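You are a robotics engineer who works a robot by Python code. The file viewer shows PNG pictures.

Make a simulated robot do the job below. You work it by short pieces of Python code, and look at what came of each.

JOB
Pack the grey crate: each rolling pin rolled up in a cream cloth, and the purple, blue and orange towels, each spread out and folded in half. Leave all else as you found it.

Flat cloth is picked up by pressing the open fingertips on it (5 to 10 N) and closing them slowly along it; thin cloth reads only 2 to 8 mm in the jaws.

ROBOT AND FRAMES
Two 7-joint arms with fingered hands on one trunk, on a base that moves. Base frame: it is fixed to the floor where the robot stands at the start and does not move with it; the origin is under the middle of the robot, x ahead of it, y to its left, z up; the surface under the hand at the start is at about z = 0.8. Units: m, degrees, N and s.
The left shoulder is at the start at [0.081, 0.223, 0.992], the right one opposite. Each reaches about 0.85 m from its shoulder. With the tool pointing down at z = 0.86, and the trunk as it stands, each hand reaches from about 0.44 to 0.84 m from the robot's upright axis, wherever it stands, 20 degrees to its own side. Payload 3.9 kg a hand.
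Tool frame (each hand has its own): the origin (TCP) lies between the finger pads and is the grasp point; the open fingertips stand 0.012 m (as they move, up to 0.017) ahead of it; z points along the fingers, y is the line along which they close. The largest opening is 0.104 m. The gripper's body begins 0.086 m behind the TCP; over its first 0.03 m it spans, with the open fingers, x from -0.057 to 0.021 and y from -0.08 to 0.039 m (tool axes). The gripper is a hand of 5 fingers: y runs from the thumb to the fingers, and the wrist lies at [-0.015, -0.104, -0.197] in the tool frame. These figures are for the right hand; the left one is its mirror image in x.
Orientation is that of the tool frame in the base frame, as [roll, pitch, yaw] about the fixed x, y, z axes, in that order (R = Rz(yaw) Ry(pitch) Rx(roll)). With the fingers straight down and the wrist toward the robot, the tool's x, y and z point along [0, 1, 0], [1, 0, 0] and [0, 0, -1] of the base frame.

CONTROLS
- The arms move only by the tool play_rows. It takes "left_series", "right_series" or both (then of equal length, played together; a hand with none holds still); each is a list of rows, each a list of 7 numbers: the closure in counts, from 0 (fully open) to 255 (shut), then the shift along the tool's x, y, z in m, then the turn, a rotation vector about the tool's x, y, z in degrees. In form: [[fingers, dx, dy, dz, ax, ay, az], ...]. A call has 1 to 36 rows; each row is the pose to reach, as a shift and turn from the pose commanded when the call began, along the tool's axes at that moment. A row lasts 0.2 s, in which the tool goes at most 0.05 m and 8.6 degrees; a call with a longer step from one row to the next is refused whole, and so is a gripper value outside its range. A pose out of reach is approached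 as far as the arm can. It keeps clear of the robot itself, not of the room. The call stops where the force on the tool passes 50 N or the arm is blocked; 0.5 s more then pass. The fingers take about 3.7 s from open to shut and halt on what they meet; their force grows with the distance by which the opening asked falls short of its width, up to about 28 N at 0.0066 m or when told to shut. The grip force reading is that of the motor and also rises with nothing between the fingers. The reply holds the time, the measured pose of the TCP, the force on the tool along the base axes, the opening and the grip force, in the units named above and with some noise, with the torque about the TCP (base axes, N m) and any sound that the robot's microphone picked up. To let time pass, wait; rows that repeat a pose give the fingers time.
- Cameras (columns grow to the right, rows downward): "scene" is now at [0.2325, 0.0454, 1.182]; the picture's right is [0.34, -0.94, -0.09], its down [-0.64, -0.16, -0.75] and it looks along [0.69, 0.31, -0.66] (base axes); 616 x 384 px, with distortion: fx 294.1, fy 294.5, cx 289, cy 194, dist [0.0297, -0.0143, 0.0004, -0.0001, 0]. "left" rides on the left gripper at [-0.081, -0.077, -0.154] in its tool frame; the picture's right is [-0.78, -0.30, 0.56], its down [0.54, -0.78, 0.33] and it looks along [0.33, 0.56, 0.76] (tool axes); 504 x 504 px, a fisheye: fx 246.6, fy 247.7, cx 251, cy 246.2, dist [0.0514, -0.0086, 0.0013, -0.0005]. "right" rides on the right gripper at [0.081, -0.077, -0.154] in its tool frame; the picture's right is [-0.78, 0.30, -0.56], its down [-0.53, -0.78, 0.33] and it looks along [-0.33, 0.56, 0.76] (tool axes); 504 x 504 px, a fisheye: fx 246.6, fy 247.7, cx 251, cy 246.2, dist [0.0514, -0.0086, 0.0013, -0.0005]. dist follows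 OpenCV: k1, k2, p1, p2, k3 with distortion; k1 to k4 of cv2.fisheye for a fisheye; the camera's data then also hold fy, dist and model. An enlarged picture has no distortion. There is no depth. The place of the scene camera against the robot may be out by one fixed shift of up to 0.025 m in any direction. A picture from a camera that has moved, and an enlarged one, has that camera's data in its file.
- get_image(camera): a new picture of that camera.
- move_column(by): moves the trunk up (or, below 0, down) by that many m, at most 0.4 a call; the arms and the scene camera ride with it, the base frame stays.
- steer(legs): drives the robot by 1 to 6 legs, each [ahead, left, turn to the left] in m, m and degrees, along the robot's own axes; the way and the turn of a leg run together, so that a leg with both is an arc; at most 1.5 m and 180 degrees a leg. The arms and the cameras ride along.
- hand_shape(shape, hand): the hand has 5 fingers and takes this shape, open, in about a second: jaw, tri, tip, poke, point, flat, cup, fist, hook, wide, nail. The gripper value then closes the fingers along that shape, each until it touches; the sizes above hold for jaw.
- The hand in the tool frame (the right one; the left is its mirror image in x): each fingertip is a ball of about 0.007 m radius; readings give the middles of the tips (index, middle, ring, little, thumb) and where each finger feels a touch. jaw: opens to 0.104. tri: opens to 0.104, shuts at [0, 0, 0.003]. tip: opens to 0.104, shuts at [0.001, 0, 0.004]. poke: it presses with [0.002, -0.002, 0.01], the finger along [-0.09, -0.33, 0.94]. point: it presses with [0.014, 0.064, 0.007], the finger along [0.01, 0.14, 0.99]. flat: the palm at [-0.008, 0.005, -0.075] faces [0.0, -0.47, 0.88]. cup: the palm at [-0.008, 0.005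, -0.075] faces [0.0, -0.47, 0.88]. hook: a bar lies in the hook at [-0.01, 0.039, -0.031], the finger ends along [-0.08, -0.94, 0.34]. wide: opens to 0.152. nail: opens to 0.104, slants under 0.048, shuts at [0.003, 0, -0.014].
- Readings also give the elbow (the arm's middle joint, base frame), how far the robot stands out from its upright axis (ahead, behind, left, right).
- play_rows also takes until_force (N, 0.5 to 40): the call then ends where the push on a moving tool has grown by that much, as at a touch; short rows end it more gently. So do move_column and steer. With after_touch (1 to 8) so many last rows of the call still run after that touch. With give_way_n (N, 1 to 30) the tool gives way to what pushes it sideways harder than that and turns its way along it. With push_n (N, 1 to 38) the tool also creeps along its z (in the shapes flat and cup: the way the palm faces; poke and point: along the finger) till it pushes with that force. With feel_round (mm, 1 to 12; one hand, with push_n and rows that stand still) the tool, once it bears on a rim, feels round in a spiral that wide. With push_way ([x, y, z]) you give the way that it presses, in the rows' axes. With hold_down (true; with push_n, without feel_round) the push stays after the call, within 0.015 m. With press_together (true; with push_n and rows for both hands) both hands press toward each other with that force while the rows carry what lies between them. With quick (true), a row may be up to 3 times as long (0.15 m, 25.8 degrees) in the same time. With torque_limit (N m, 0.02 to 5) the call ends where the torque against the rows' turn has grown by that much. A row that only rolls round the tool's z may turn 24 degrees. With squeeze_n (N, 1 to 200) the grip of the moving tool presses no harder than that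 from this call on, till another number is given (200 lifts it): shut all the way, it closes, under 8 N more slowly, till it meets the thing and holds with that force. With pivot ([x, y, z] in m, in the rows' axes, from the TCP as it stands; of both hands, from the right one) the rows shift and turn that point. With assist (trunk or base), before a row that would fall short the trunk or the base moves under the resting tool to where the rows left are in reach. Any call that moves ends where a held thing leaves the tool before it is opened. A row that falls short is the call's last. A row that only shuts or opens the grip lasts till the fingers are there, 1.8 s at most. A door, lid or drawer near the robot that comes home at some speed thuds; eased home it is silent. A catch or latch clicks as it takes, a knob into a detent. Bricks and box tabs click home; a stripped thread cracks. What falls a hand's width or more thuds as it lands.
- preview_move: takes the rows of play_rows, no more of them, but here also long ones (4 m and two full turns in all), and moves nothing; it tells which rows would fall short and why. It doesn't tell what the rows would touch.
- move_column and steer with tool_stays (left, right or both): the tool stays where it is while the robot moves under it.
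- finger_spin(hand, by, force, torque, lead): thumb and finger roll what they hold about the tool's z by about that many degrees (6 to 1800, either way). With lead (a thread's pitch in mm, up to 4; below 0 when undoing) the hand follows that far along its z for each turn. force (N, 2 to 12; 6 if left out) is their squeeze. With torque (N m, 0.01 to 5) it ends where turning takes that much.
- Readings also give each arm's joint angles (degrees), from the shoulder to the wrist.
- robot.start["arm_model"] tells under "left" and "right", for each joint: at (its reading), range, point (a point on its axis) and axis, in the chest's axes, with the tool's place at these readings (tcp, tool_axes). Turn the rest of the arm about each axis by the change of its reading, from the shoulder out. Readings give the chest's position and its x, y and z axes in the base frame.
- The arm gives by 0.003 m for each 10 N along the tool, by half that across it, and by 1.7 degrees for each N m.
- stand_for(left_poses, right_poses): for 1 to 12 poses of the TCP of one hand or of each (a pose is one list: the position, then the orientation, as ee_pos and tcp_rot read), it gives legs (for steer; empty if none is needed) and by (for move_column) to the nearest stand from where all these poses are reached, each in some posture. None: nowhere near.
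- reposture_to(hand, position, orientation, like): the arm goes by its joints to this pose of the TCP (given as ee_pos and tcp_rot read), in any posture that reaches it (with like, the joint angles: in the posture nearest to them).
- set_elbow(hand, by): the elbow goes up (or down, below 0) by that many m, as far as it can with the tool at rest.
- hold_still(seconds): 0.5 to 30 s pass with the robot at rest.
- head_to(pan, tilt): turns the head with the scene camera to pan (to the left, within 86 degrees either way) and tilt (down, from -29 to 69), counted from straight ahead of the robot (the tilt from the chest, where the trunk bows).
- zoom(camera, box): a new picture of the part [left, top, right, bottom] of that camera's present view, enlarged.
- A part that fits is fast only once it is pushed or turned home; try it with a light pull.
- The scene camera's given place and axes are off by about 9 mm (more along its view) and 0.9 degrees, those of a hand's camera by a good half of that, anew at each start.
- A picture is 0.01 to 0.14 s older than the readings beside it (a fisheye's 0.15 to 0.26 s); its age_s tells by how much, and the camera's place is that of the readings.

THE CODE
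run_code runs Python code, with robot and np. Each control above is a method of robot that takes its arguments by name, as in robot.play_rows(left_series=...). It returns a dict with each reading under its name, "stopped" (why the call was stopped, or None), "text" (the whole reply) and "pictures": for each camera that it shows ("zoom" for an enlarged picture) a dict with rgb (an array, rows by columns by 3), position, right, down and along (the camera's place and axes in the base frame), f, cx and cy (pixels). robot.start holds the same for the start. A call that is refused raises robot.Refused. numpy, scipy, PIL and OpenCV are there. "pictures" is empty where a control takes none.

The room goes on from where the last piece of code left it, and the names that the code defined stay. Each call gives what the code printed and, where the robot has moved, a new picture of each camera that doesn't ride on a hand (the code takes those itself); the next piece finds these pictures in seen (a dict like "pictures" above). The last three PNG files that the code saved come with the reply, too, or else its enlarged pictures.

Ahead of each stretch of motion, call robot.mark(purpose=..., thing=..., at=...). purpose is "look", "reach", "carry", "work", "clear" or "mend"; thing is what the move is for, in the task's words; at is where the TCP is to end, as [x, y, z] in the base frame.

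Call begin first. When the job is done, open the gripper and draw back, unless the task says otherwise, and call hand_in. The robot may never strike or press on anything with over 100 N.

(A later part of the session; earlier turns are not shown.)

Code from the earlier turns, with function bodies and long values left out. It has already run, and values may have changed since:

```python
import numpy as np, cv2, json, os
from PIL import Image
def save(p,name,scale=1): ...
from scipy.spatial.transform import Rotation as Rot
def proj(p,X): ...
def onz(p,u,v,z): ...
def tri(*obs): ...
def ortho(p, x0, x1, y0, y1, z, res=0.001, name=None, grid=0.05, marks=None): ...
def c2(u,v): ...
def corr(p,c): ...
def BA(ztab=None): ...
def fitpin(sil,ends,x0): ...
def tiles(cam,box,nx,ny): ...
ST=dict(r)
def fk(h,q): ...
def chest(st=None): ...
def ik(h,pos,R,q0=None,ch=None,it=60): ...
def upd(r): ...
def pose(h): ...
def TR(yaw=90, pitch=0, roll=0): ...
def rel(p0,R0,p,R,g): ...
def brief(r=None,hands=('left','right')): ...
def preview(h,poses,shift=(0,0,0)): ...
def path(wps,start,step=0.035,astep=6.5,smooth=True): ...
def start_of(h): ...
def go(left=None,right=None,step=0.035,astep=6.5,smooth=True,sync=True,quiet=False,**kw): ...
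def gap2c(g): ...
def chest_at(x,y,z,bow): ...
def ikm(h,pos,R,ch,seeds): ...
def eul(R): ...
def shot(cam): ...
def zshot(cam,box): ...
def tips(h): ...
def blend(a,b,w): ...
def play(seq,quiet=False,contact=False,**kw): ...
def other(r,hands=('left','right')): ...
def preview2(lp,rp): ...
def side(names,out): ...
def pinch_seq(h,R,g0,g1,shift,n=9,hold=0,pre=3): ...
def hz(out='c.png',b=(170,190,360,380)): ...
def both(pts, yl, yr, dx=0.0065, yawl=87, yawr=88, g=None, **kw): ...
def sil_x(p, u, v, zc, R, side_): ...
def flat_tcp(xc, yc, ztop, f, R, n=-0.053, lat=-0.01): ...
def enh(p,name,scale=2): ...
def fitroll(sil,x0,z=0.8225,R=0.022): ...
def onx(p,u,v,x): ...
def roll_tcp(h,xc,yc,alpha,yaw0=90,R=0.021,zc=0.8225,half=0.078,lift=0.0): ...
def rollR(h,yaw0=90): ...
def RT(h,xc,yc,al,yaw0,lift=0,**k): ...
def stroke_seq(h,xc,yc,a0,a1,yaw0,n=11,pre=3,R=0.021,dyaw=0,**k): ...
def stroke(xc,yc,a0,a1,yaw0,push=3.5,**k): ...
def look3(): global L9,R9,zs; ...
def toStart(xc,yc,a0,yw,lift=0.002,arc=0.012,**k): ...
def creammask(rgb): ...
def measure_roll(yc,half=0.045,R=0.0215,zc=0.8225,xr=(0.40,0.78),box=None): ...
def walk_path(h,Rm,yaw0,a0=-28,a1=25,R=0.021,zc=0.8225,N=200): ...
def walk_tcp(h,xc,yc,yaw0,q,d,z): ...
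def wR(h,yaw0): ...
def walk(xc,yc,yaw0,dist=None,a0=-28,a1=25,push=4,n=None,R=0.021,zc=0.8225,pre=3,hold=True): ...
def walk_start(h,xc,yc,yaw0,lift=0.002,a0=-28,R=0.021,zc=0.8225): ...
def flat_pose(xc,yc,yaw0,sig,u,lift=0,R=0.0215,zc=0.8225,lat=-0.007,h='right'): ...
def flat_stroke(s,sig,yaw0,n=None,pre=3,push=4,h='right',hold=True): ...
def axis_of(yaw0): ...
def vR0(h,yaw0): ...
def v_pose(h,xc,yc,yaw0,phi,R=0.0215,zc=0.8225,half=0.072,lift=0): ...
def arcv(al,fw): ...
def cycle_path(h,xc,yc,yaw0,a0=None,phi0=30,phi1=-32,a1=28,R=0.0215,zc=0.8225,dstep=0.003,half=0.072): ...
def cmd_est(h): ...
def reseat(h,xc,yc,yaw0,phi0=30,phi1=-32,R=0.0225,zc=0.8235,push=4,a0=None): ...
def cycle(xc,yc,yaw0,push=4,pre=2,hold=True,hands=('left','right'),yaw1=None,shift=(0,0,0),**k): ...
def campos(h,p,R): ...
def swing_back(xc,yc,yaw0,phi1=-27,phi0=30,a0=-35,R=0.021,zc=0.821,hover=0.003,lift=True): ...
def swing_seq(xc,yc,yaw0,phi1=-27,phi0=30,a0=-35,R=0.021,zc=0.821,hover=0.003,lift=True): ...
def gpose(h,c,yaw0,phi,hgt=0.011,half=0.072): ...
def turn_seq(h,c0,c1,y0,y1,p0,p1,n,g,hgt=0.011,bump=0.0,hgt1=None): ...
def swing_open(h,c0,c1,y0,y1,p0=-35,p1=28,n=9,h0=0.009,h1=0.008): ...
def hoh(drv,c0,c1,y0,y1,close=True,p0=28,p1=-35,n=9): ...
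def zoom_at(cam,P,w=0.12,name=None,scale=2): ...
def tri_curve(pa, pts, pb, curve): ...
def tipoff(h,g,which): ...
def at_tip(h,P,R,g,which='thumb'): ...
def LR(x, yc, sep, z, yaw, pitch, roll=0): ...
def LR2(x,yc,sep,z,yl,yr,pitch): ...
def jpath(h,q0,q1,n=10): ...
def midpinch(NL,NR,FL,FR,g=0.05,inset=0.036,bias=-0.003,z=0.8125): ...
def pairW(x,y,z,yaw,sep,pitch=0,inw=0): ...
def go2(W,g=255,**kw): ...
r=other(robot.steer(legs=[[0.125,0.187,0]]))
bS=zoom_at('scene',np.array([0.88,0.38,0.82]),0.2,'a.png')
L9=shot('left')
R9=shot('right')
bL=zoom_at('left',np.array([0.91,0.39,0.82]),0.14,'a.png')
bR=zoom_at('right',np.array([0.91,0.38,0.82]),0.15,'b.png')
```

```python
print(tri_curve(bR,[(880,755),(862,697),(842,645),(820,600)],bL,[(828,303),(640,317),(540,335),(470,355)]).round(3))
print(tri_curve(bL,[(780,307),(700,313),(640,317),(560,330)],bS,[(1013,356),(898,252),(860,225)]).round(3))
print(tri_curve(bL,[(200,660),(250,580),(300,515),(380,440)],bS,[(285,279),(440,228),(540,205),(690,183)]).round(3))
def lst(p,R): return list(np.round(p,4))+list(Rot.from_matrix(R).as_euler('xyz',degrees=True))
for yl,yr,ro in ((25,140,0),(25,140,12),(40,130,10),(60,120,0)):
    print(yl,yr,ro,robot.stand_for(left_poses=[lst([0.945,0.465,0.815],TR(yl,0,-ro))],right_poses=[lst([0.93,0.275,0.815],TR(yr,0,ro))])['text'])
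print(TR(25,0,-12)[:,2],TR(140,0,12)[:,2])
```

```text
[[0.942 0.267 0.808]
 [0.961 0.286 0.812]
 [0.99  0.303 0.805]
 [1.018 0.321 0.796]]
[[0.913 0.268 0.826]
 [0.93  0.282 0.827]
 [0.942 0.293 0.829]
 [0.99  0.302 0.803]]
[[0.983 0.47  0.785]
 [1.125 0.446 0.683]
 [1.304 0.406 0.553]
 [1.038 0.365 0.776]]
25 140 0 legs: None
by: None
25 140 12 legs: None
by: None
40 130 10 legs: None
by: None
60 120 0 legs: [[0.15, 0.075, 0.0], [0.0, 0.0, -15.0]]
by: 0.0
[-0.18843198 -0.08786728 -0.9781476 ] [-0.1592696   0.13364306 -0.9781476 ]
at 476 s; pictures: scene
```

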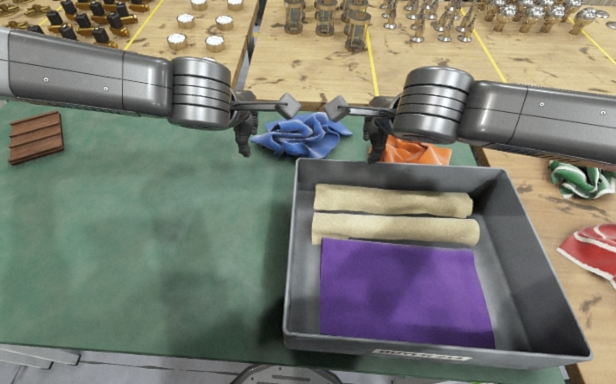

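```python
print(robot.start['chest position'],robot.start['chest axes'],robot.start.get('trunk travel left (down, up)'),ST['chest position'],ST['trunk travel left (down, up)'])
for yl,ro,pt in ((25,0,0),(25,12,0),(25,20,0),(45,12,0),(45,20,0),(60,0,0),(60,12,0),(80,0,0)):
    print('L',yl,ro,pt,preview('left',[(np.array([0.945,0.468,0.815]),TR(yl,pt,ro))]).split('left fingertips')[0][20:220].strip())
for yr,ro,pt in ((140,0,0),(140,-12,0),(140,-20,0),(125,-10,0),(140,-10,20),(155,-15,15)):
    print('R',yr,ro,pt,preview('right',[(np.array([0.935,0.275,0.82]),TR(yr,pt,ro))]).split('right fingertips')[0][20:220].strip())
```

```text
[0.0439, 0.0017, 1.001] [[0.9679, -0.0004, -0.2512], [0.0, 1.0, -0.0017], [0.2512, 0.0017, 0.9679]] [-0.124, 0.267] [0.1641, 0.3785, 1.1984] [-0.313, 0.079]
L 25 0 0 short: row 1 (row 1: the arm is stretched; short by 0.078 m and 17.0 degrees; the last pose is in reach with the trunk moved by -0.25 m; with assist the robot looks for a place from which the rows ar
L 25 12 0 short: row 1 (row 1: the arm is stretched; short by 0.059 m and 13.0 degrees; the last pose is in reach with the trunk moved by -0.15 m; with assist the robot looks for a place from which the rows ar
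L 25 20 0 short: row 1 (row 1: the arm is stretched; short by 0.045 m and 10.0 degrees; the last pose is in reach with the trunk moved by -0.2 m; with assist the robot looks for a place from which the rows are
L 45 12 0 short: row 1 (row 1: the arm is stretched; short by 0.047 m and 8.0 degrees; the last pose is in reach with the trunk moved by -0.25 m; with assist the robot looks for a place from which the rows are
L 45 20 0 short: row 1 (row 1: the arm is stretched; short by 0.036 m and 6.0 degrees; the last pose is in reach with the trunk moved by -0.2 m; with assist the robot looks for a place from which the rows are
L 60 0 0 short: row 1 (row 1: the arm is stretched; short by 0.053 m and 5.0 degrees; the last pose is in reach with the trunk moved by -0.25 m; with assist the robot looks for a place from which the rows are
L 60 12 0 short: row 1 (row 1: the arm is stretched; short by 0.042 m and 5.0 degrees; the last pose is in reach with the trunk moved by -0.2 m; with assist the robot looks for a place from which the rows are
L 80 0 0 short: row 1 (row 1: the arm is stretched; short by 0.045 m and 2.0 degrees; the last pose is in reach with the trunk moved by -0.2 m; with assist the robot looks for a place from which the rows are
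R 140 0 0 l short: row 1 (row 1: the arm is stretched; short by 0.055 m and 10.0 degrees; the last pose is in reach with the trunk moved by -0.15 m; with assist the robot looks for a place from which the rows a
R 140 -12 0 l short: row 1 (row 1: the arm is stretched; short by 0.035 m and 6.0 degrees; the last pose is in reach with the trunk moved by -0.2 m; with assist the robot looks for a place from which the rows are
R 140 -20 0 l short: row 1 (row 1: the arm is stretched; short by 0.023 m and 4.0 degrees; the last pose is in reach with the trunk moved by -0.15 m; with assist the robot looks for a place from which the rows ar
R 125 -10 0 l short: row 1 (row 1: the arm is stretched; short by 0.031 m and 4.0 degrees; the last pose is in reach with the trunk moved by -0.2 m; with assist the robot looks for a place from which the rows are
R 140 -10 20 l short: row 1 (row 1: the arm is stretched; short by 0.017 m and 3.0 degrees; the last pose is in reach with the trunk moved by -0.15 m; with assist the robot looks for a place from which the rows ar
R 155 -15 15 l short: row 1 (row 1: the arm is stretched; short by 0.031 m and 7.0 degrees; the last pose is in reach with the trunk moved by -0.2 m; with assist the robot looks for a place from which the rows are
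at 476 s; pictures: scene
```

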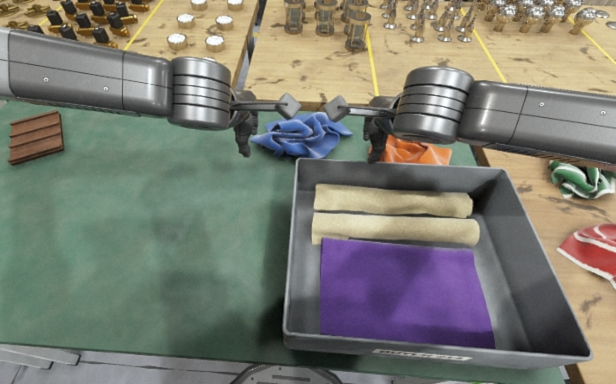

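```python
print('back corner',tri((L9,*c2(449,398)),(R9,*c2(240,172))))
pS=shot('scene')
def chest_at(z,b=None):
    b=b or ST['robot x, y, heading'];t=(1.197-z)/(1.197-1.001)
    x=-0.02+0.064*t;pit=-1.5+16.05*t
    Rz=Rot.from_euler('z',b[2],degrees=True).as_matrix()
    return np.array([b[0],b[1],0])+Rz@np.array([x,0,z]),Rz@Rot.from_euler('y',pit,degrees=True).as_matrix()
eL=np.array([0.41,-0.912,0]);sL_=np.array([-0.912,-0.41,0]);CL=np.array([0.9440,0.4988,0])
eR=np.array([0.81,0.586,0]);sR_=np.array([-0.586,0.81,0]);CR=np.array([0.9177,0.2533,0])
g=0.042
for roL,roR in ((8,-4),(12,-8)):
  RL=TR(24.2,0.3,roL);RR=TR(125.9,0.7,roR)
  pL=at_tip('left',CL+0.010*eL+0.013*sL_+[0,0,0.8105],RL,g);pR=at_tip('right',CR+0.010*eR+0.013*sR_+[0,0,0.8105],RR,g)
  print(pL.round(4),pR.round(4))
  for z in (1.06,1.03,1.0):
    ch=chest_at(z)
    for h,P,R in(('left',pL,RL),('right',pR,RR)):
        q,e,el=ik(h,P,R,None,ch,120);print('  ',z,h,q.round(),round(e,4),el.round(3))
```

```text
back corner (array([1.0506, 0.5863, 0.8121]), [0.001, 0.001])
[0.9469 0.4579 0.8135] [0.9407 0.2871 0.8138]
   1.06 left [ 94.  -3. -63.   6.  93. -63. -69.] 0.0238 [0.569 0.613 1.011]
   1.06 right [ 89.   9. -66.  35.  72. -56. -16.] 0.0 [0.569 0.124 1.001]
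   1.03 left [100.  -4. -57.   4.  88. -66. -69.] 0.0123 [0.581 0.603 0.998]
   1.03 right [ 93.  13. -67.  42.  72. -59. -11.] 0.0 [0.577 0.105 0.98 ]
   1.0 left [104.  -2. -55.   8.  84. -69. -65.] 0.0003 [0.59  0.576 1.   ]
   1.0 right [ 98.  15. -68.  47.  72. -63.  -8.] 0.0 [0.586 0.092 0.962]
[0.9467 0.4578 0.8134] [0.9406 0.2873 0.8137]
   1.06 left [ 96.  -7. -56.   4.  88. -60. -76.] 0.0088 [0.57  0.587 1.02 ]
   1.06 right [ 89.  11. -69.  40.  68. -55. -12.] 0.0 [0.568 0.117 0.998]
   1.03 left [ 96.   1. -58.  17.  83. -63. -62.] 0.0 [0.581 0.596 1.001]
   1.03 right [ 93.  14. -69.  46.  68. -59.  -8.] 0.0 [0.576 0.101 0.979]
   1.0 left [ 99.   7. -61.  29.  84. -66. -54.] 0.0 [0.59  0.625 0.972]
   1.0 right [ 98.  16. -70.  51.  68. -62.  -5.] 0.0 [0.585 0.089 0.962]
at 476 s; pictures: none, as the robot has not moved
```

```python
RL=TR(26,0.2,12);RR=TR(126,0.6,-7)
pL=at_tip('left',CL+0.011*eL+0.019*sL_+[0,0,0.8105],RL,g);pR=at_tip('right',CR+0.011*eR+0.016*sR_+[0,0,0.8105],RR,g);print(pL,pR)
c=gap2c(g)
aL=np.array([0.875,0.485,1.10]);aR=np.array([0.885,0.265,1.10])
t=preview2([(np.array([0.79,0.495,1.04]),TR(58,4,6)),(aL,RL)],[(np.array([0.79,0.255,1.04]),TR(108,4,-3)),(aR,RR)]).split('left fingertips')[0];print(t)
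if 'every row' in t:
    robot.mark(purpose='reach',thing='blue towel',at=list(((pL+pR)/2).round(3)))
    r=go(left=[((0.79,0.495,1.04),TR(58,4,6),c,5),(aL,RL,c,6)],right=[((0.79,0.255,1.04),TR(108,4,-3),c,5),(aR,RR,c,6)])
    print(ST['left_elbow'],ST['right_elbow'])
    bL2=zoom_at('left',np.array([0.91,0.39,0.82]),0.16,'a.png');bR2=zoom_at('right',np.array([0.91,0.38,0.82]),0.16,'b.png')
    oL2=zoom_at('left',np.array([0.87,0.11,0.83]),0.15,'c.png')
```

```text
[0.94249522 0.45479769 0.81338837] [0.93964193 0.29029703 0.81369062]
every row is in reach

  > left joints allow a turn about the tool's z of: [10.0, -130.0]
  > right joints allow a turn about the tool's z of: [90.0, -20.0]
left [0.8748, 0.4851, 1.1003] [179.7, -11.9, 26.1] F [0.2, 0.3, 0.2] gap 0.0406 gf 0.1 q [101, 14, -92, 37, 113, -63, -48]
right [0.8853, 0.2653, 1.1001] [179.2, 6.9, 125.7] F [0.4, 0.0, 0.2] gap 0.0417 gf 0.1 q [98, 17, -83, 45, 87, -63, -9]
[0.5181, 0.666, 1.254] [0.52, 0.083, 1.24]
at 479 s; pictures: scene, a.png, b.png, c.png
```

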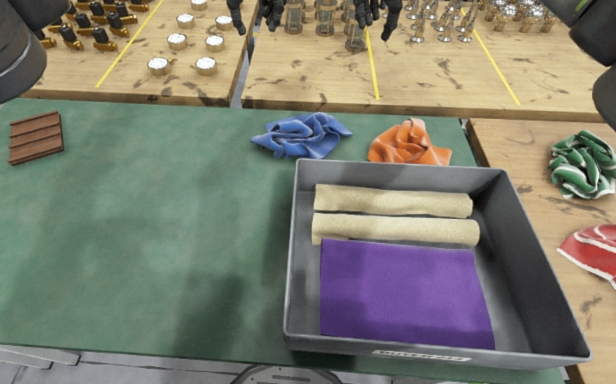

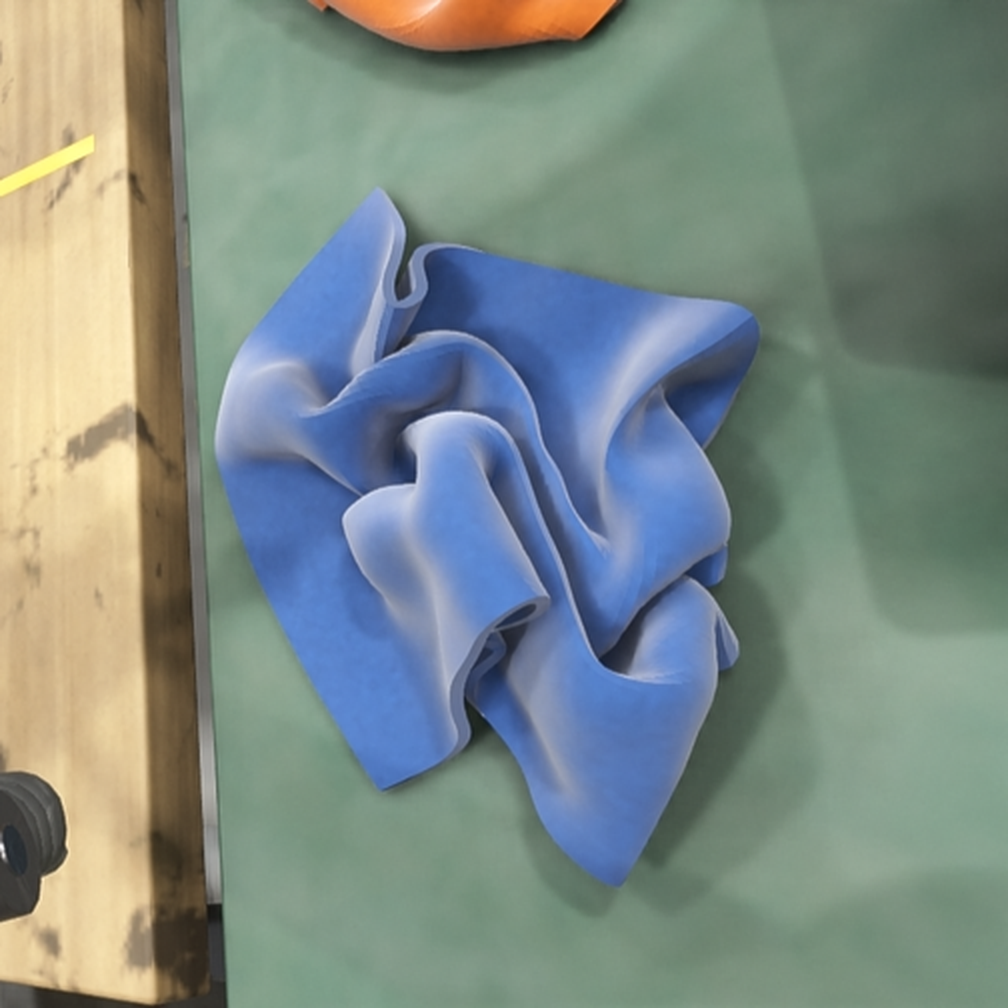

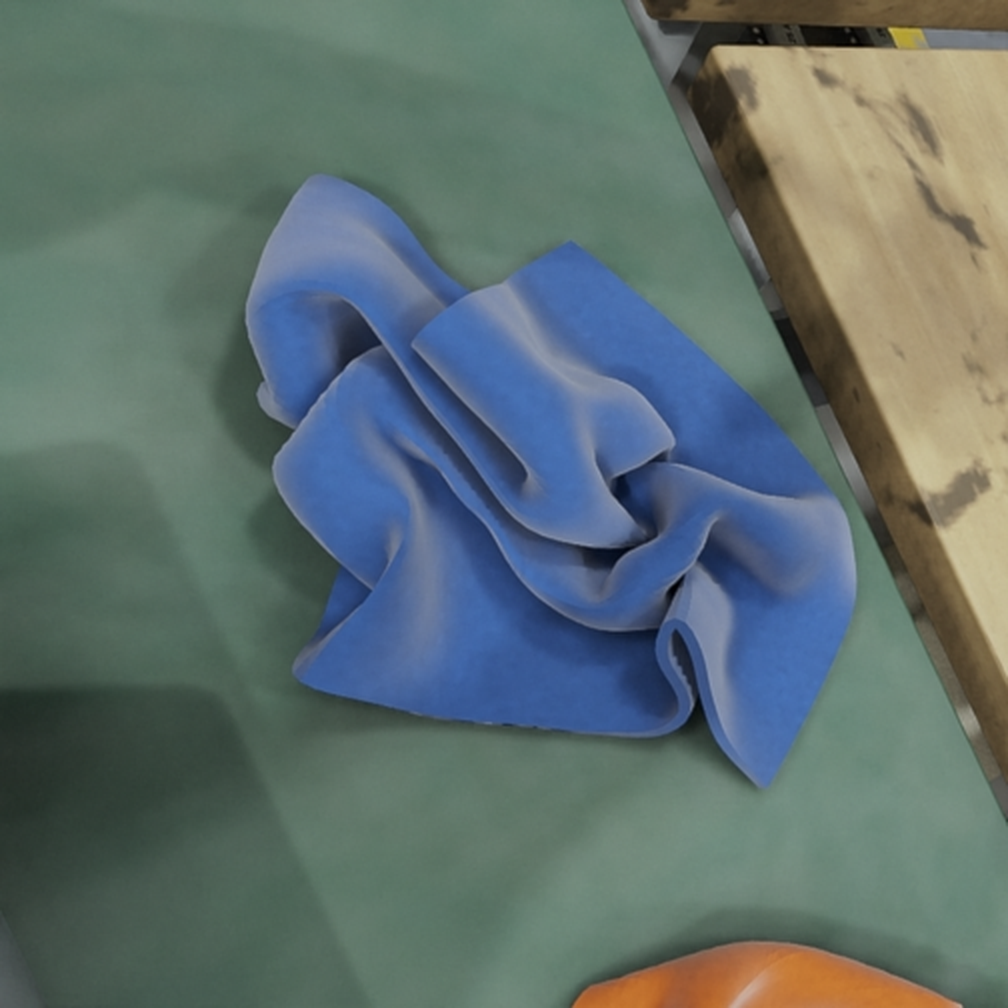

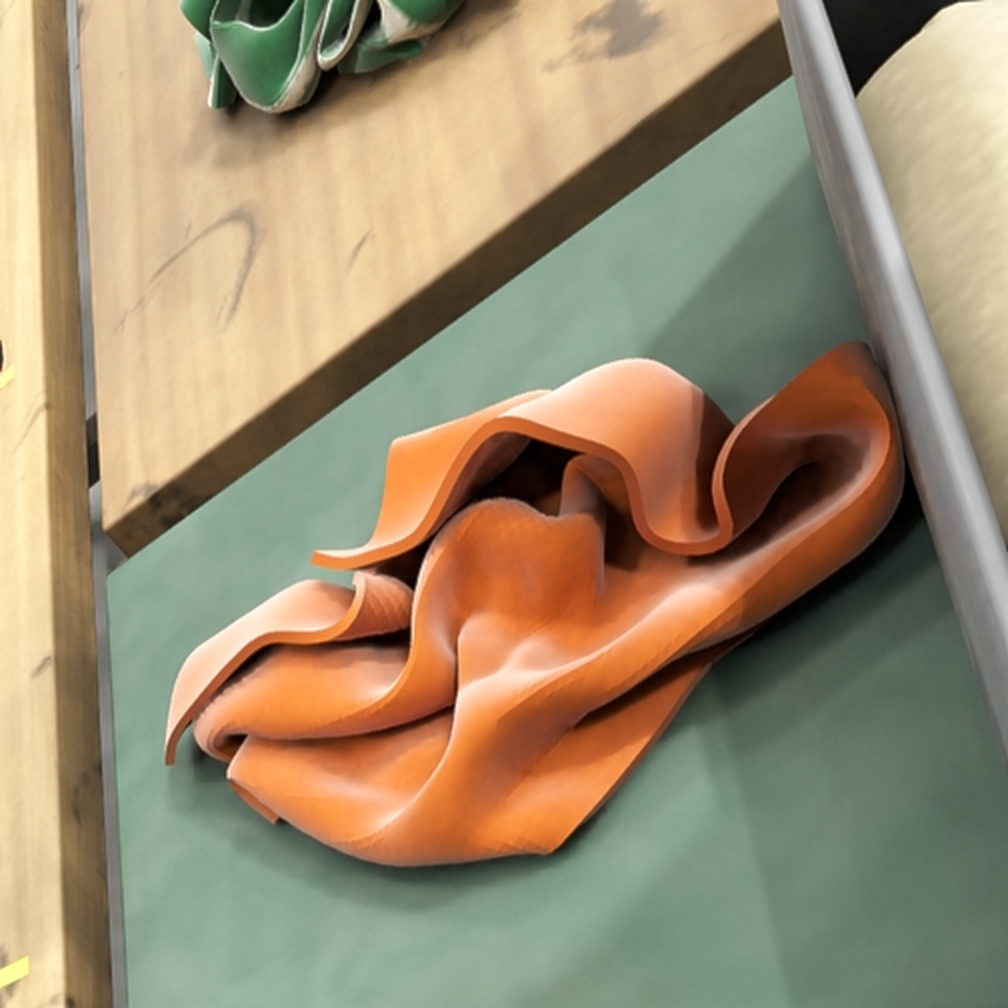

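```python
oR2=zoom_at('right',np.array([0.87,0.11,0.83]),0.15,'c.png');oS2=zoom_at('scene',np.array([0.87,0.11,0.83]),0.16,'d.png')
print('LC',tri((bL2,*c2(384,791)),(bR2,*c2(571,240))),'RC',tri((bL2,*c2(377,187)),(bR2,*c2(763,788))))
print([onz(bR2,*c2(*q),0.804).round(3) for q in((571,240),(700,350),(830,490),(856,590),(810,700),(763,788))])
print([onz(bL2,*c2(*q),0.804).round(3) for q in((384,791),(290,645),(216,455),(250,335),(310,265),(377,187))])
r=other(robot.move_column(by=-0.18));brief(r);print(ST['chest position'],ST['left_elbow'],ST['right_elbow'],ST['head pan, tilt'])
```

```text
LC (array([0.9408, 0.4971, 0.8082]), [0.0025, 0.0025]) RC (array([0.9179, 0.2533, 0.8135]), [0.0008, 0.0008])
[array([0.945, 0.5  , 0.804]), array([0.977, 0.441, 0.804]), array([1.007, 0.362, 0.804]), array([0.998, 0.313, 0.804]), array([0.956, 0.277, 0.804]), array([0.922, 0.252, 0.804])]
[array([0.94 , 0.497, 0.804]), array([0.975, 0.439, 0.804]), array([1.005, 0.351, 0.804]), array([0.985, 0.298, 0.804]), array([0.954, 0.274, 0.804]), array([0.921, 0.248, 0.804])]
left [0.8733, 0.4858, 0.9215] [179.6, -11.9, 26.1] F [0.4, 0.2, 0.2] gap 0.0406 gf 0.1 q [95, 20, -47, 65, 72, -84, -32]
right [0.8841, 0.2653, 0.922] [179.4, 6.8, 125.7] F [0.7, 0.0, 0.0] gap 0.0417 gf 0.0 q [94, 19, -46, 69, 56, -86, -2]
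[0.2269, 0.3791, 1.0099] [0.572, 0.701, 0.969] [0.576, 0.063, 0.963] [5.1, 51.9]
at 482 s; pictures: scene, c.png, d.png
```

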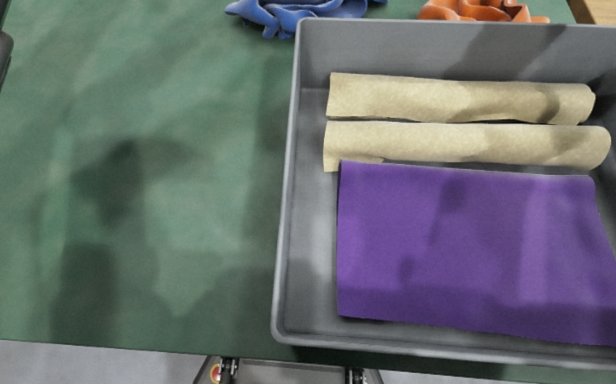

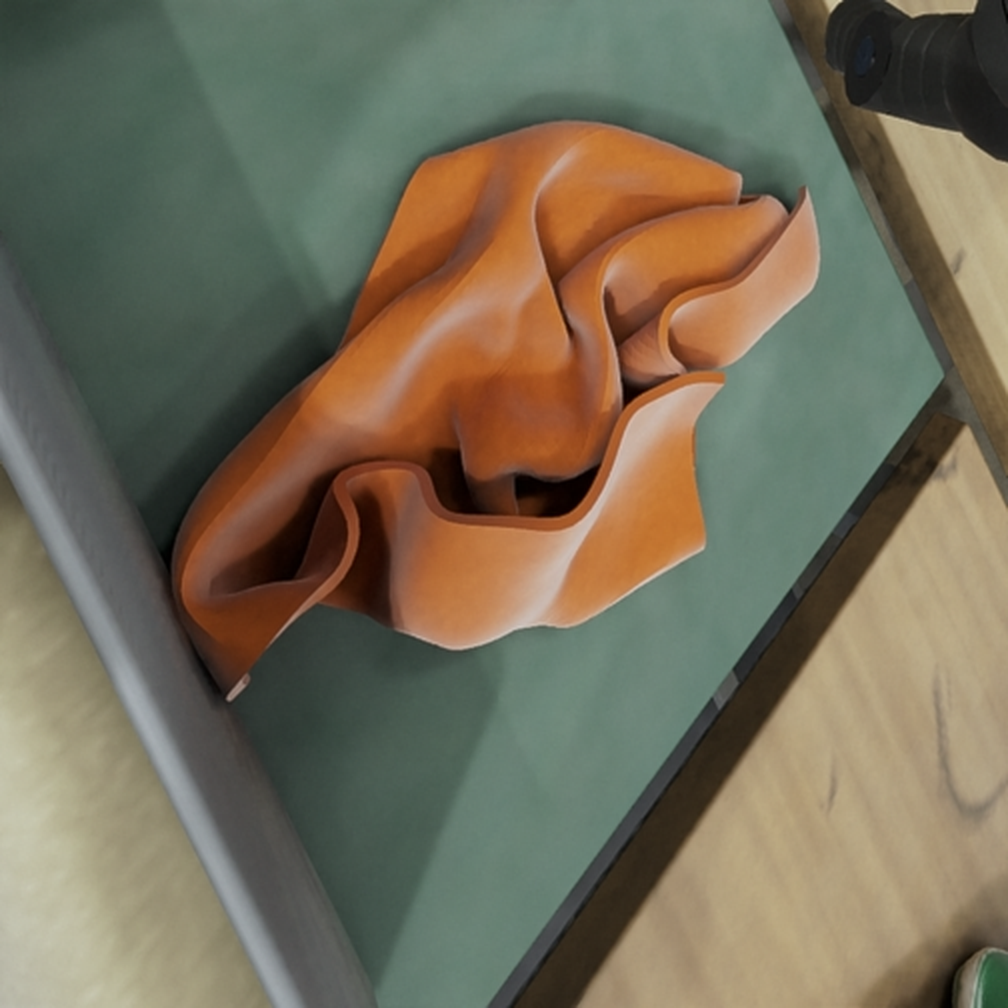

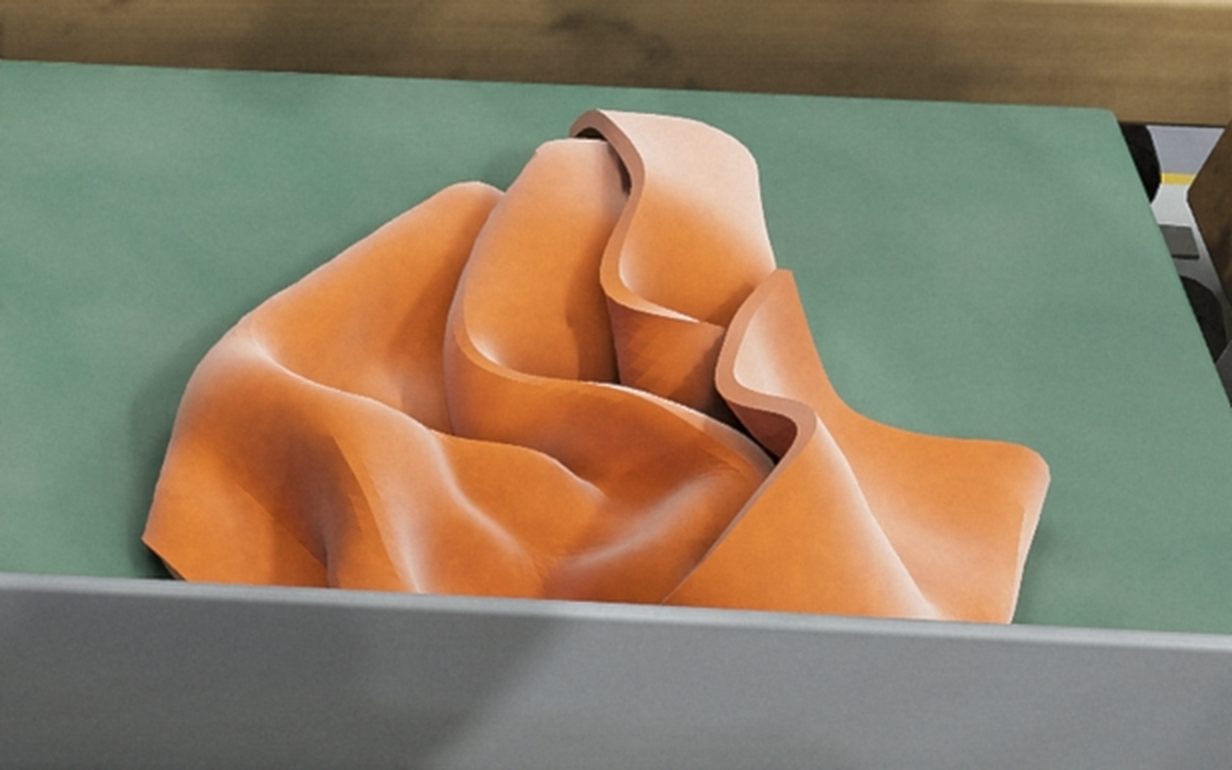

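```python
r=other(robot.set_elbow(hand='right',by=0.16),('right',));print(ST['right_elbow'],np.round(ST['right_joint angles']))
upd(robot.head_to(pan=3,tilt=26))
CL=np.array([0.9430,0.4985,0]);eL=np.array([0.49,-0.872,0]);sL_=np.array([-0.872,-0.49,0])
CR=np.array([0.9185,0.2525,0]);eR=np.array([0.80,0.60,0]);sR_=np.array([-0.60,0.80,0])
RL=TR(29,0.2,12);RR=TR(127,0.6,-7)
pL=at_tip('left',CL+0.011*eL+0.018*sL_+[0,0,0.8105],RL,g);pR=at_tip('right',CR+0.011*eR+0.016*sR_+[0,0,0.8105],RR,g);print(pL,pR)
up=np.array([0,0,0.04])
t=preview2([(pL+up*1.8,RL),(pL+up,RL),(pL-[0,0,0.003],RL)],[(pR+up*1.8,RR),(pR+up,RR),(pR-[0,0,0.003],RR)]).split('left fingertips')[0];print(t)
if 'every row' in t:
    r=go(left=[(pL+[-0.015,0.005,0.078],RL,c,3),(pL+up,RL,c,3)],right=[(pR+[-0.012,-0.005,0.078],RR,c,3),(pR+up,RR,c,3)])
    print(ST['left_elbow'],ST['right_elbow'])
    a=zshot('left',[170,200,350,380]);b=zshot('right',[154,200,334,380]);save(a,'a.png',2);save(b,'b.png',2)
```

```text
[0.543, 0.034, 1.122] [ 127.   25. -112.   69.  104.  -51.    4.]
[0.94536188 0.45453566 0.81338837] [0.93979752 0.28987943 0.81369062]
every row is in reach

  > left joints allow a turn about the tool's z of: [0.0, -110.0]
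  > right joints allow a turn about the tool's z of: [90.0, -20.0]
left [0.9463, 0.4548, 0.8534] [-179.9, -12.1, 28.9] F [0.4, 0.3, 0.3] gap 0.0406 gf 0.0 q [97, 6, -48, 35, 68, -71, -45]
right [0.9407, 0.2903, 0.8531] [179.3, 7.2, 127.1] F [0.3, 0.0, 0.3] gap 0.042 gf 0.0 q [117, 15, -110, 49, 108, -47, -7]
[0.588, 0.622, 0.979] [0.578, 0.091, 1.068]
at 488 s; pictures: scene, a.png, b.png
```

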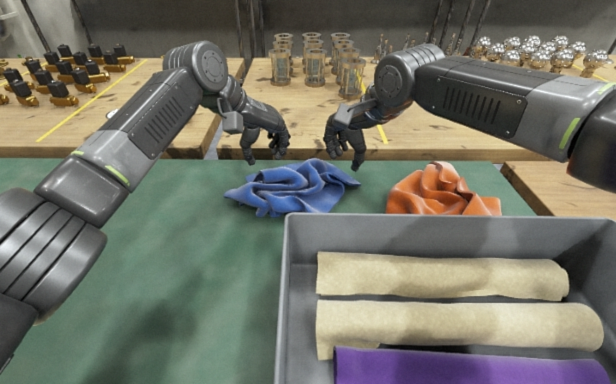

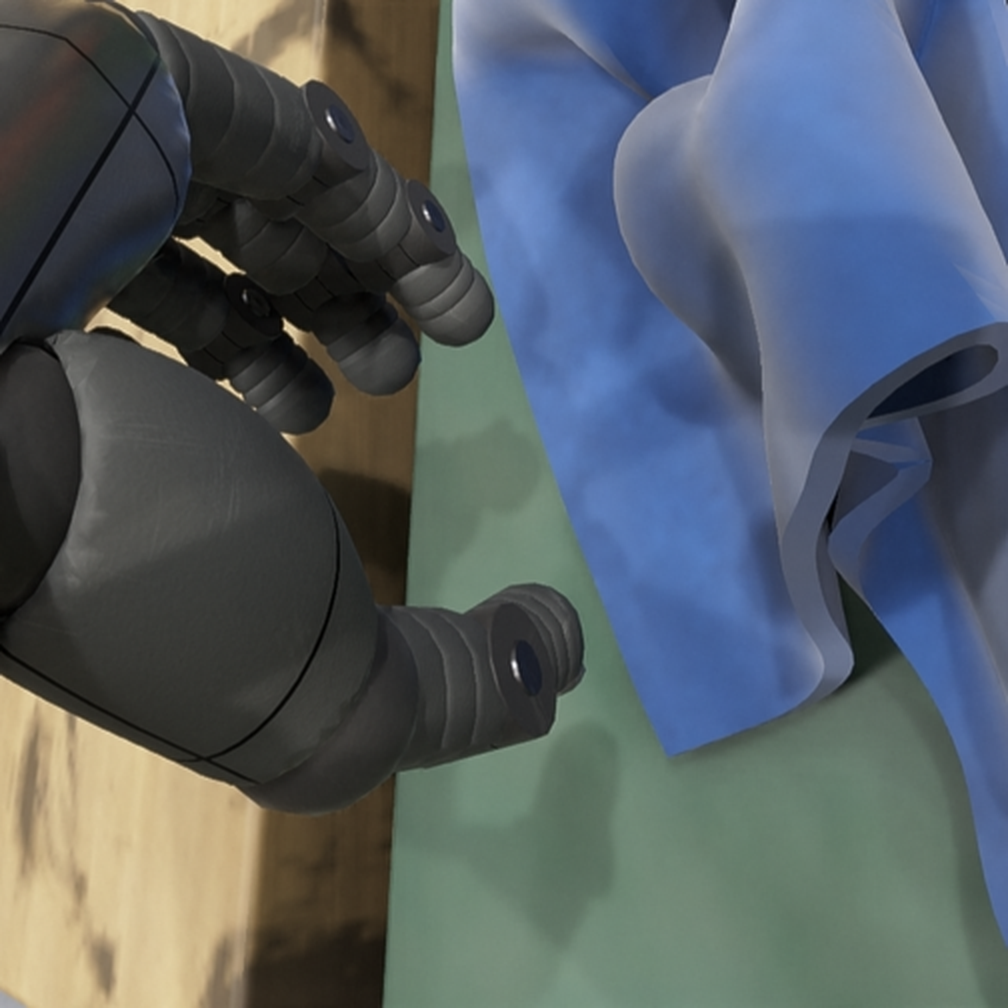

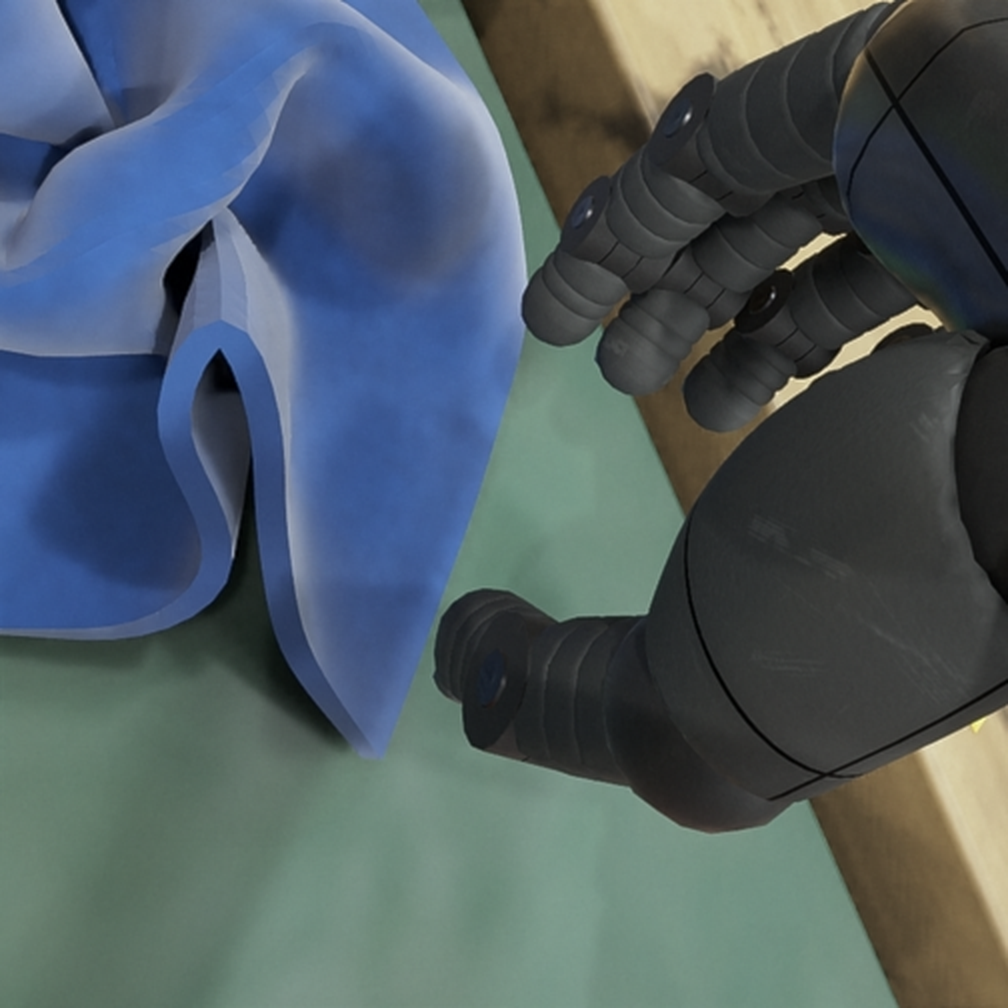

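```python
def land(pic,h,target,name,zc=0.804):
    p,R=pose(h);T=tips(h)+(np.array(target)-p);T2=T.copy();T2[:,2]=zc
    im=cv2.resize(np.asarray(pic['rgb']).astype(np.uint8),None,fx=2,fy=2,interpolation=cv2.INTER_CUBIC)
    for i,(u,v) in enumerate(proj(pic,T2)):
        cv2.circle(im,(int(2*u+0.5),int(2*v+0.5)),10,(255,0,0) if i==4 else (255,255,0),2)
    Image.fromarray(im).save(name);return T
print(land(a,'left',pL,'a.png').round(4));print(land(b,'right',pR,'b.png',0.808).round(4))
print('RC',tri((b,*c2(378,757)),(bL2,*c2(377,187))),'LC',onz(a,*c2(670,755),0.804))
print('bend',tri((b,*c2(297,620)),(bL2,*c2(402,235))))
```

```text
[[0.9544 0.4274 0.8083]
 [0.9683 0.4356 0.8119]
 [0.9836 0.4428 0.8188]
 [0.9941 0.4469 0.8339]
 [0.9323 0.4803 0.8109]]
[[0.9589 0.3114 0.8088]
 [0.9692 0.2981 0.8119]
 [0.9798 0.2856 0.8167]
 [0.9881 0.2755 0.8316]
 [0.918  0.2713 0.8109]]
RC (array([0.914 , 0.258 , 0.8218]), [0.0004, 0.0004]) LC [0.94311141 0.49632291 0.804     ]
bend (array([0.9054, 0.285 , 0.8277]), [0.0023, 0.0023])
at 488 s; pictures: a.png, b.png
```

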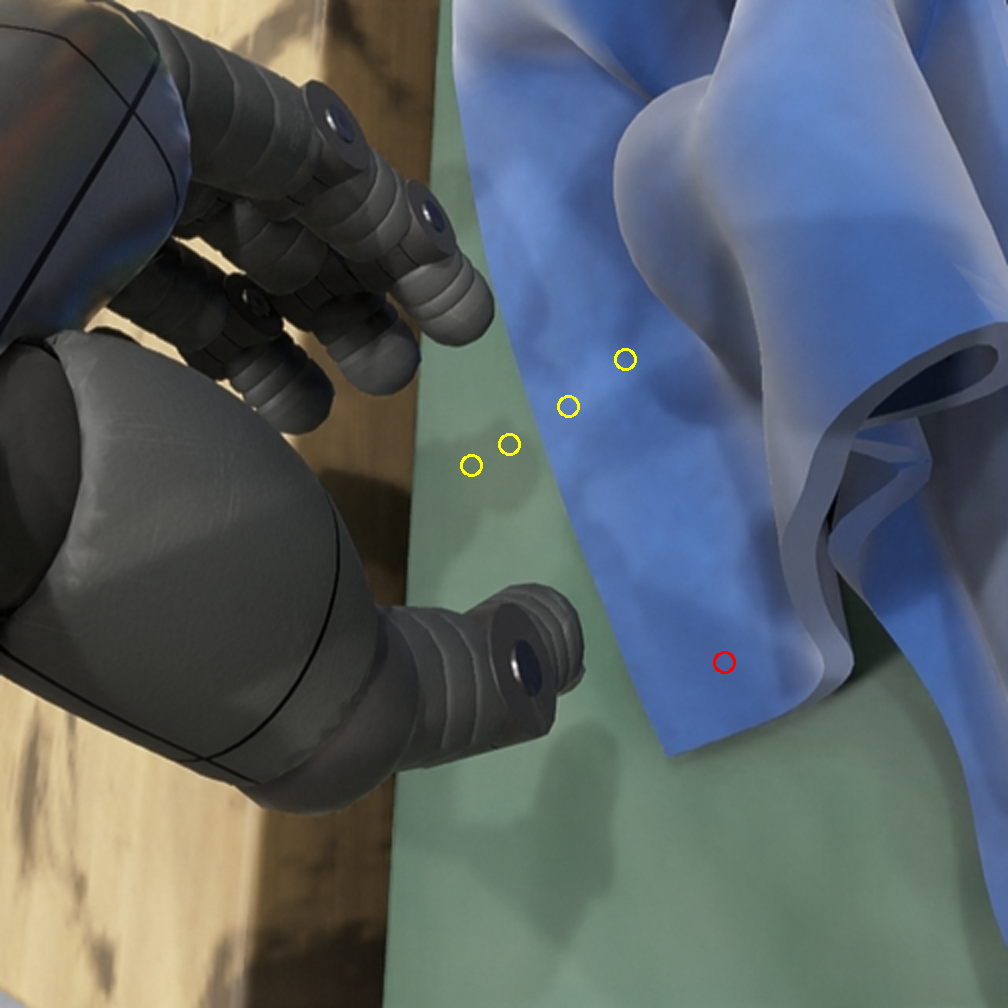

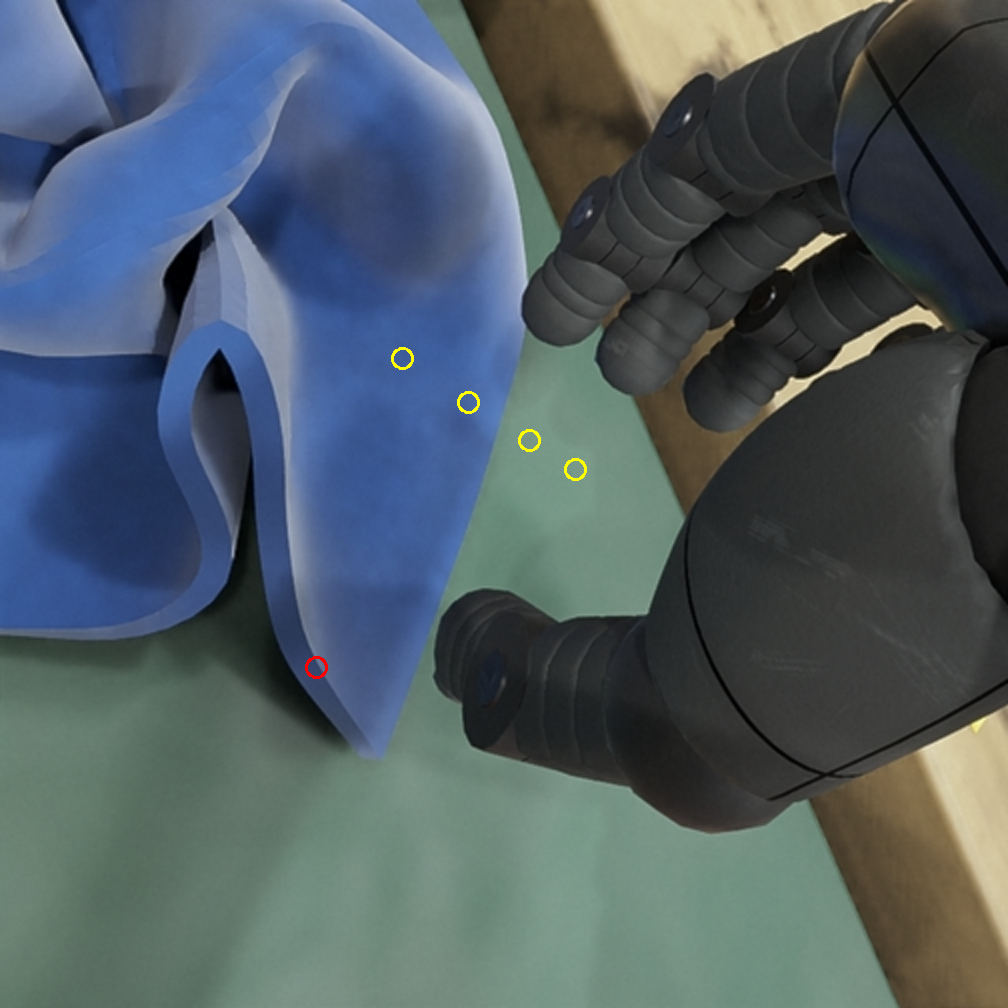

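```python
RL=TR(29,1.7,12);RR=TR(127,1.7,-7)
pL2=pL+[-0.0005,0,-0.0028];pR2=pR+eR*0.003+[-0.0005,0,-0.0030]
r=go(left=[(pL2+[0,0,0.012],RL,c,3),(pL2,RL,c,3),(pL2,RL,c,1)],right=[(pR2+[0,0,0.012],RR,c,3),(pR2,RR,c,3),(pR2,RR,c,1)],contact=True)
print(tips('left').round(4)[[0,1,4]],tips('right').round(4)[[0,1,4]],ST['right_elbow'])
a=zshot('left',[170,200,350,380]);b=zshot('right',[154,200,334,380]);save(a,'a.png',2);save(b,'b.png',2)
```

```text
> left joints allow a turn about the tool's z of: [10.0, -120.0]
  > right joints allow a turn about the tool's z of: [90.0, -20.0]
left [0.9448, 0.4539, 0.8144] [178.2, -12.4, 29.3] F [-0.3, -0.2, 5.7] gap 0.0409 gf 0.1 q [92, 8, -48, 39, 67, -67, -45]
right [0.9414, 0.2917, 0.8141] [178.3, 7.3, 127.0] F [0.5, -0.6, 6.7] gap 0.0423 gf 0.0 q [113, 16, -111, 51, 104, -43, -5]
   off left [-0.0001 -0.0006  0.0038]
   off right [-0.0003  0.      0.0034]
[[0.9539 0.4266 0.8102]
 [0.9677 0.435  0.8139]
 [0.9318 0.4796 0.811 ]] [[0.9605 0.3132 0.8097]
 [0.9708 0.2999 0.8128]
 [0.9197 0.2732 0.8108]] [0.581, 0.088, 1.047]
at 490 s; pictures: scene, a.png, b.png
```

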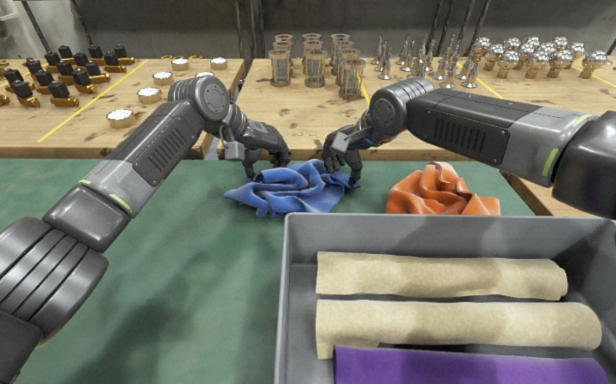

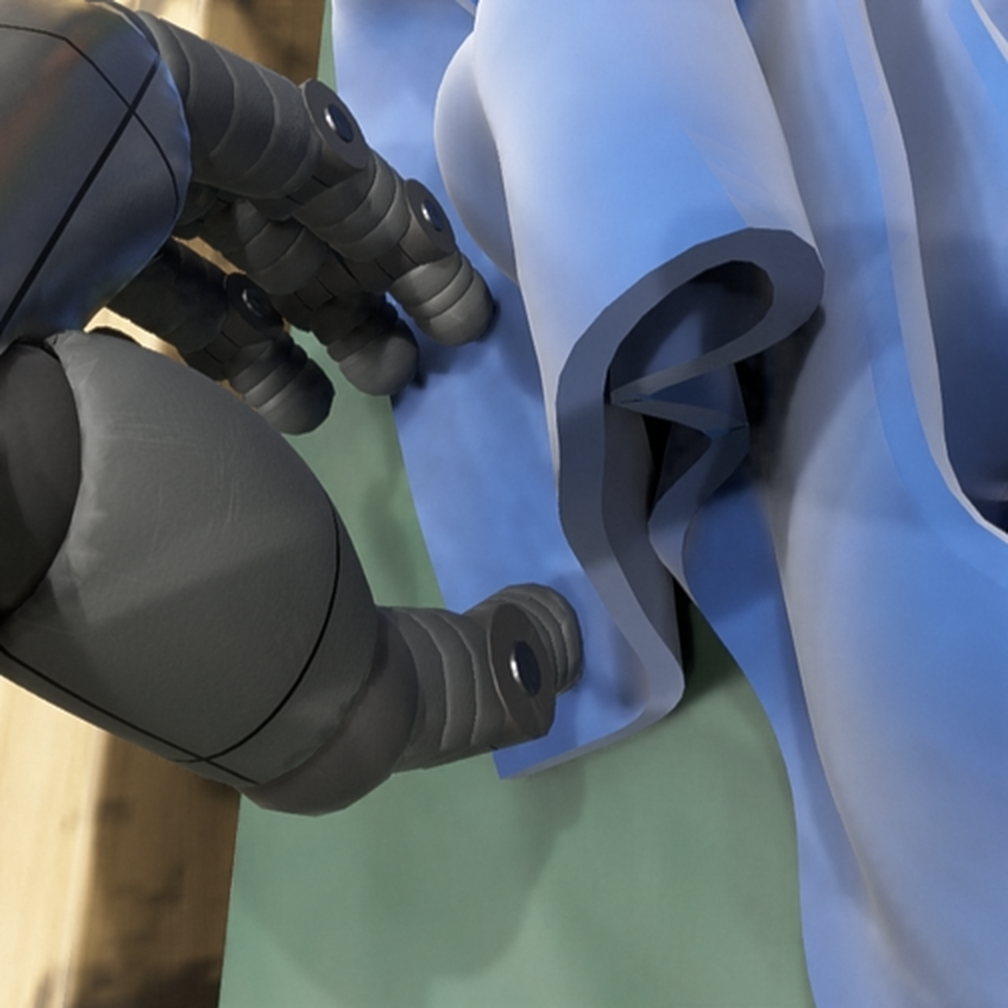

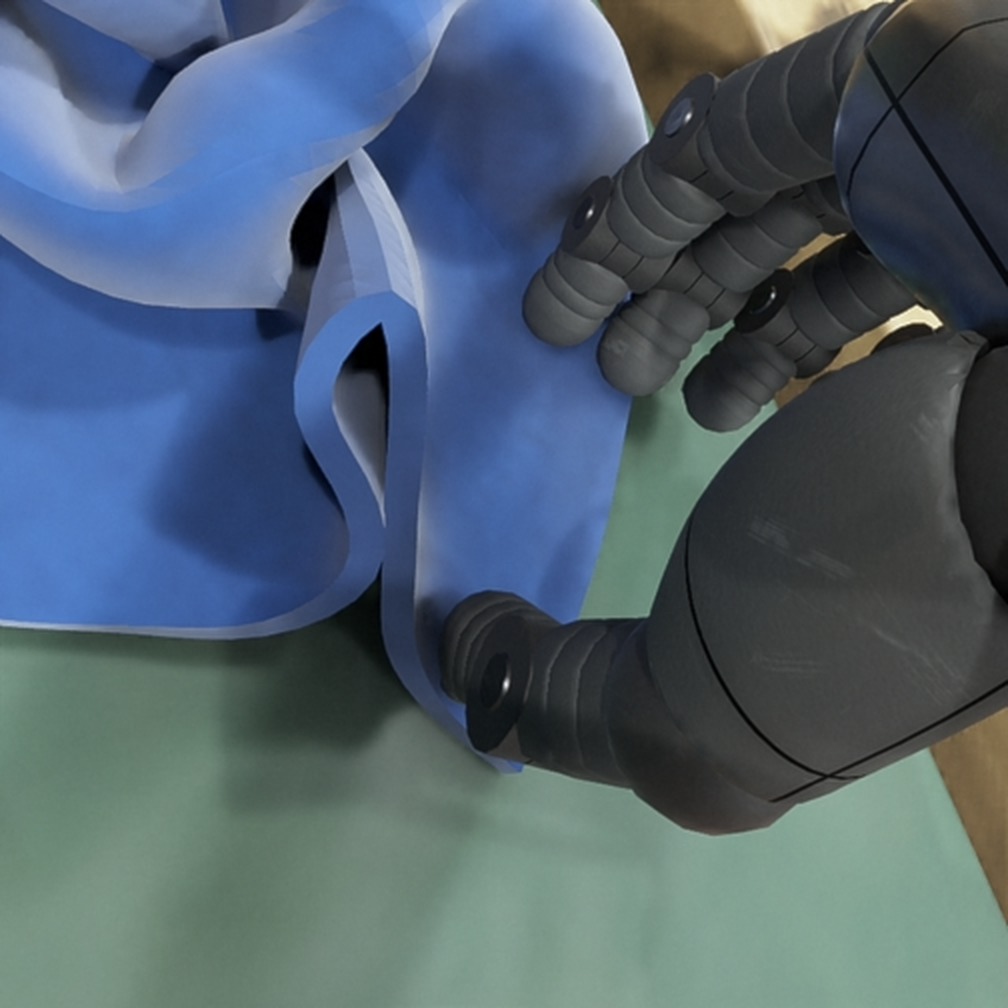

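```python
sL=pinch_seq('left',RL,g,0.0,0.012,n=11,hold=2,pre=2);sR=pinch_seq('right',RR,g,0.0,0.012,n=11,hold=2,pre=2)
r=play({'left':sL,'right':sR},push_n=8,squeeze_n=12)
print(tips('left').round(4)[[0,1,4]],tips('right').round(4)[[0,1,4]],ST['right_elbow'])
a=zshot('left',[170,200,350,380]);b=zshot('right',[154,200,334,380]);save(a,'a.png',2);save(b,'b.png',2)
```

```text
> left_mean force: [-0.64, 1.92, 9.17]
  > right_mean force: [-1.45, -1.18, 9.6]
  > left joints allow a turn about the tool's z of: [0.0, -110.0]
  > right joints allow a turn about the tool's z of: [80.0, -20.0]
left [0.9504, 0.4434, 0.8139] [178.1, -12.4, 29.2] F [-1.0, 1.7, 8.9] gap 0.0084 gf 11.5 q [93, 5, -47, 34, 67, -66, -47]
right [0.9511, 0.2987, 0.8131] [178.0, 7.1, 127.0] F [-1.9, -0.3, 9.4] gap 0.0115 gf 12.1 q [111, 13, -109, 45, 106, -44, -9]
   off left [-0.0003 -0.0006  0.0033]
   off right [-0.0002 -0.0002  0.0024]
[[0.9513 0.4327 0.8103]
 [0.9661 0.4403 0.8128]
 [0.9471 0.4511 0.8131]] [[0.9572 0.311  0.8096]
 [0.9673 0.2971 0.812 ]
 [0.947  0.2973 0.812 ]] [0.5849, 0.105, 1.037]
at 493 s; pictures: scene, a.png, b.png
```

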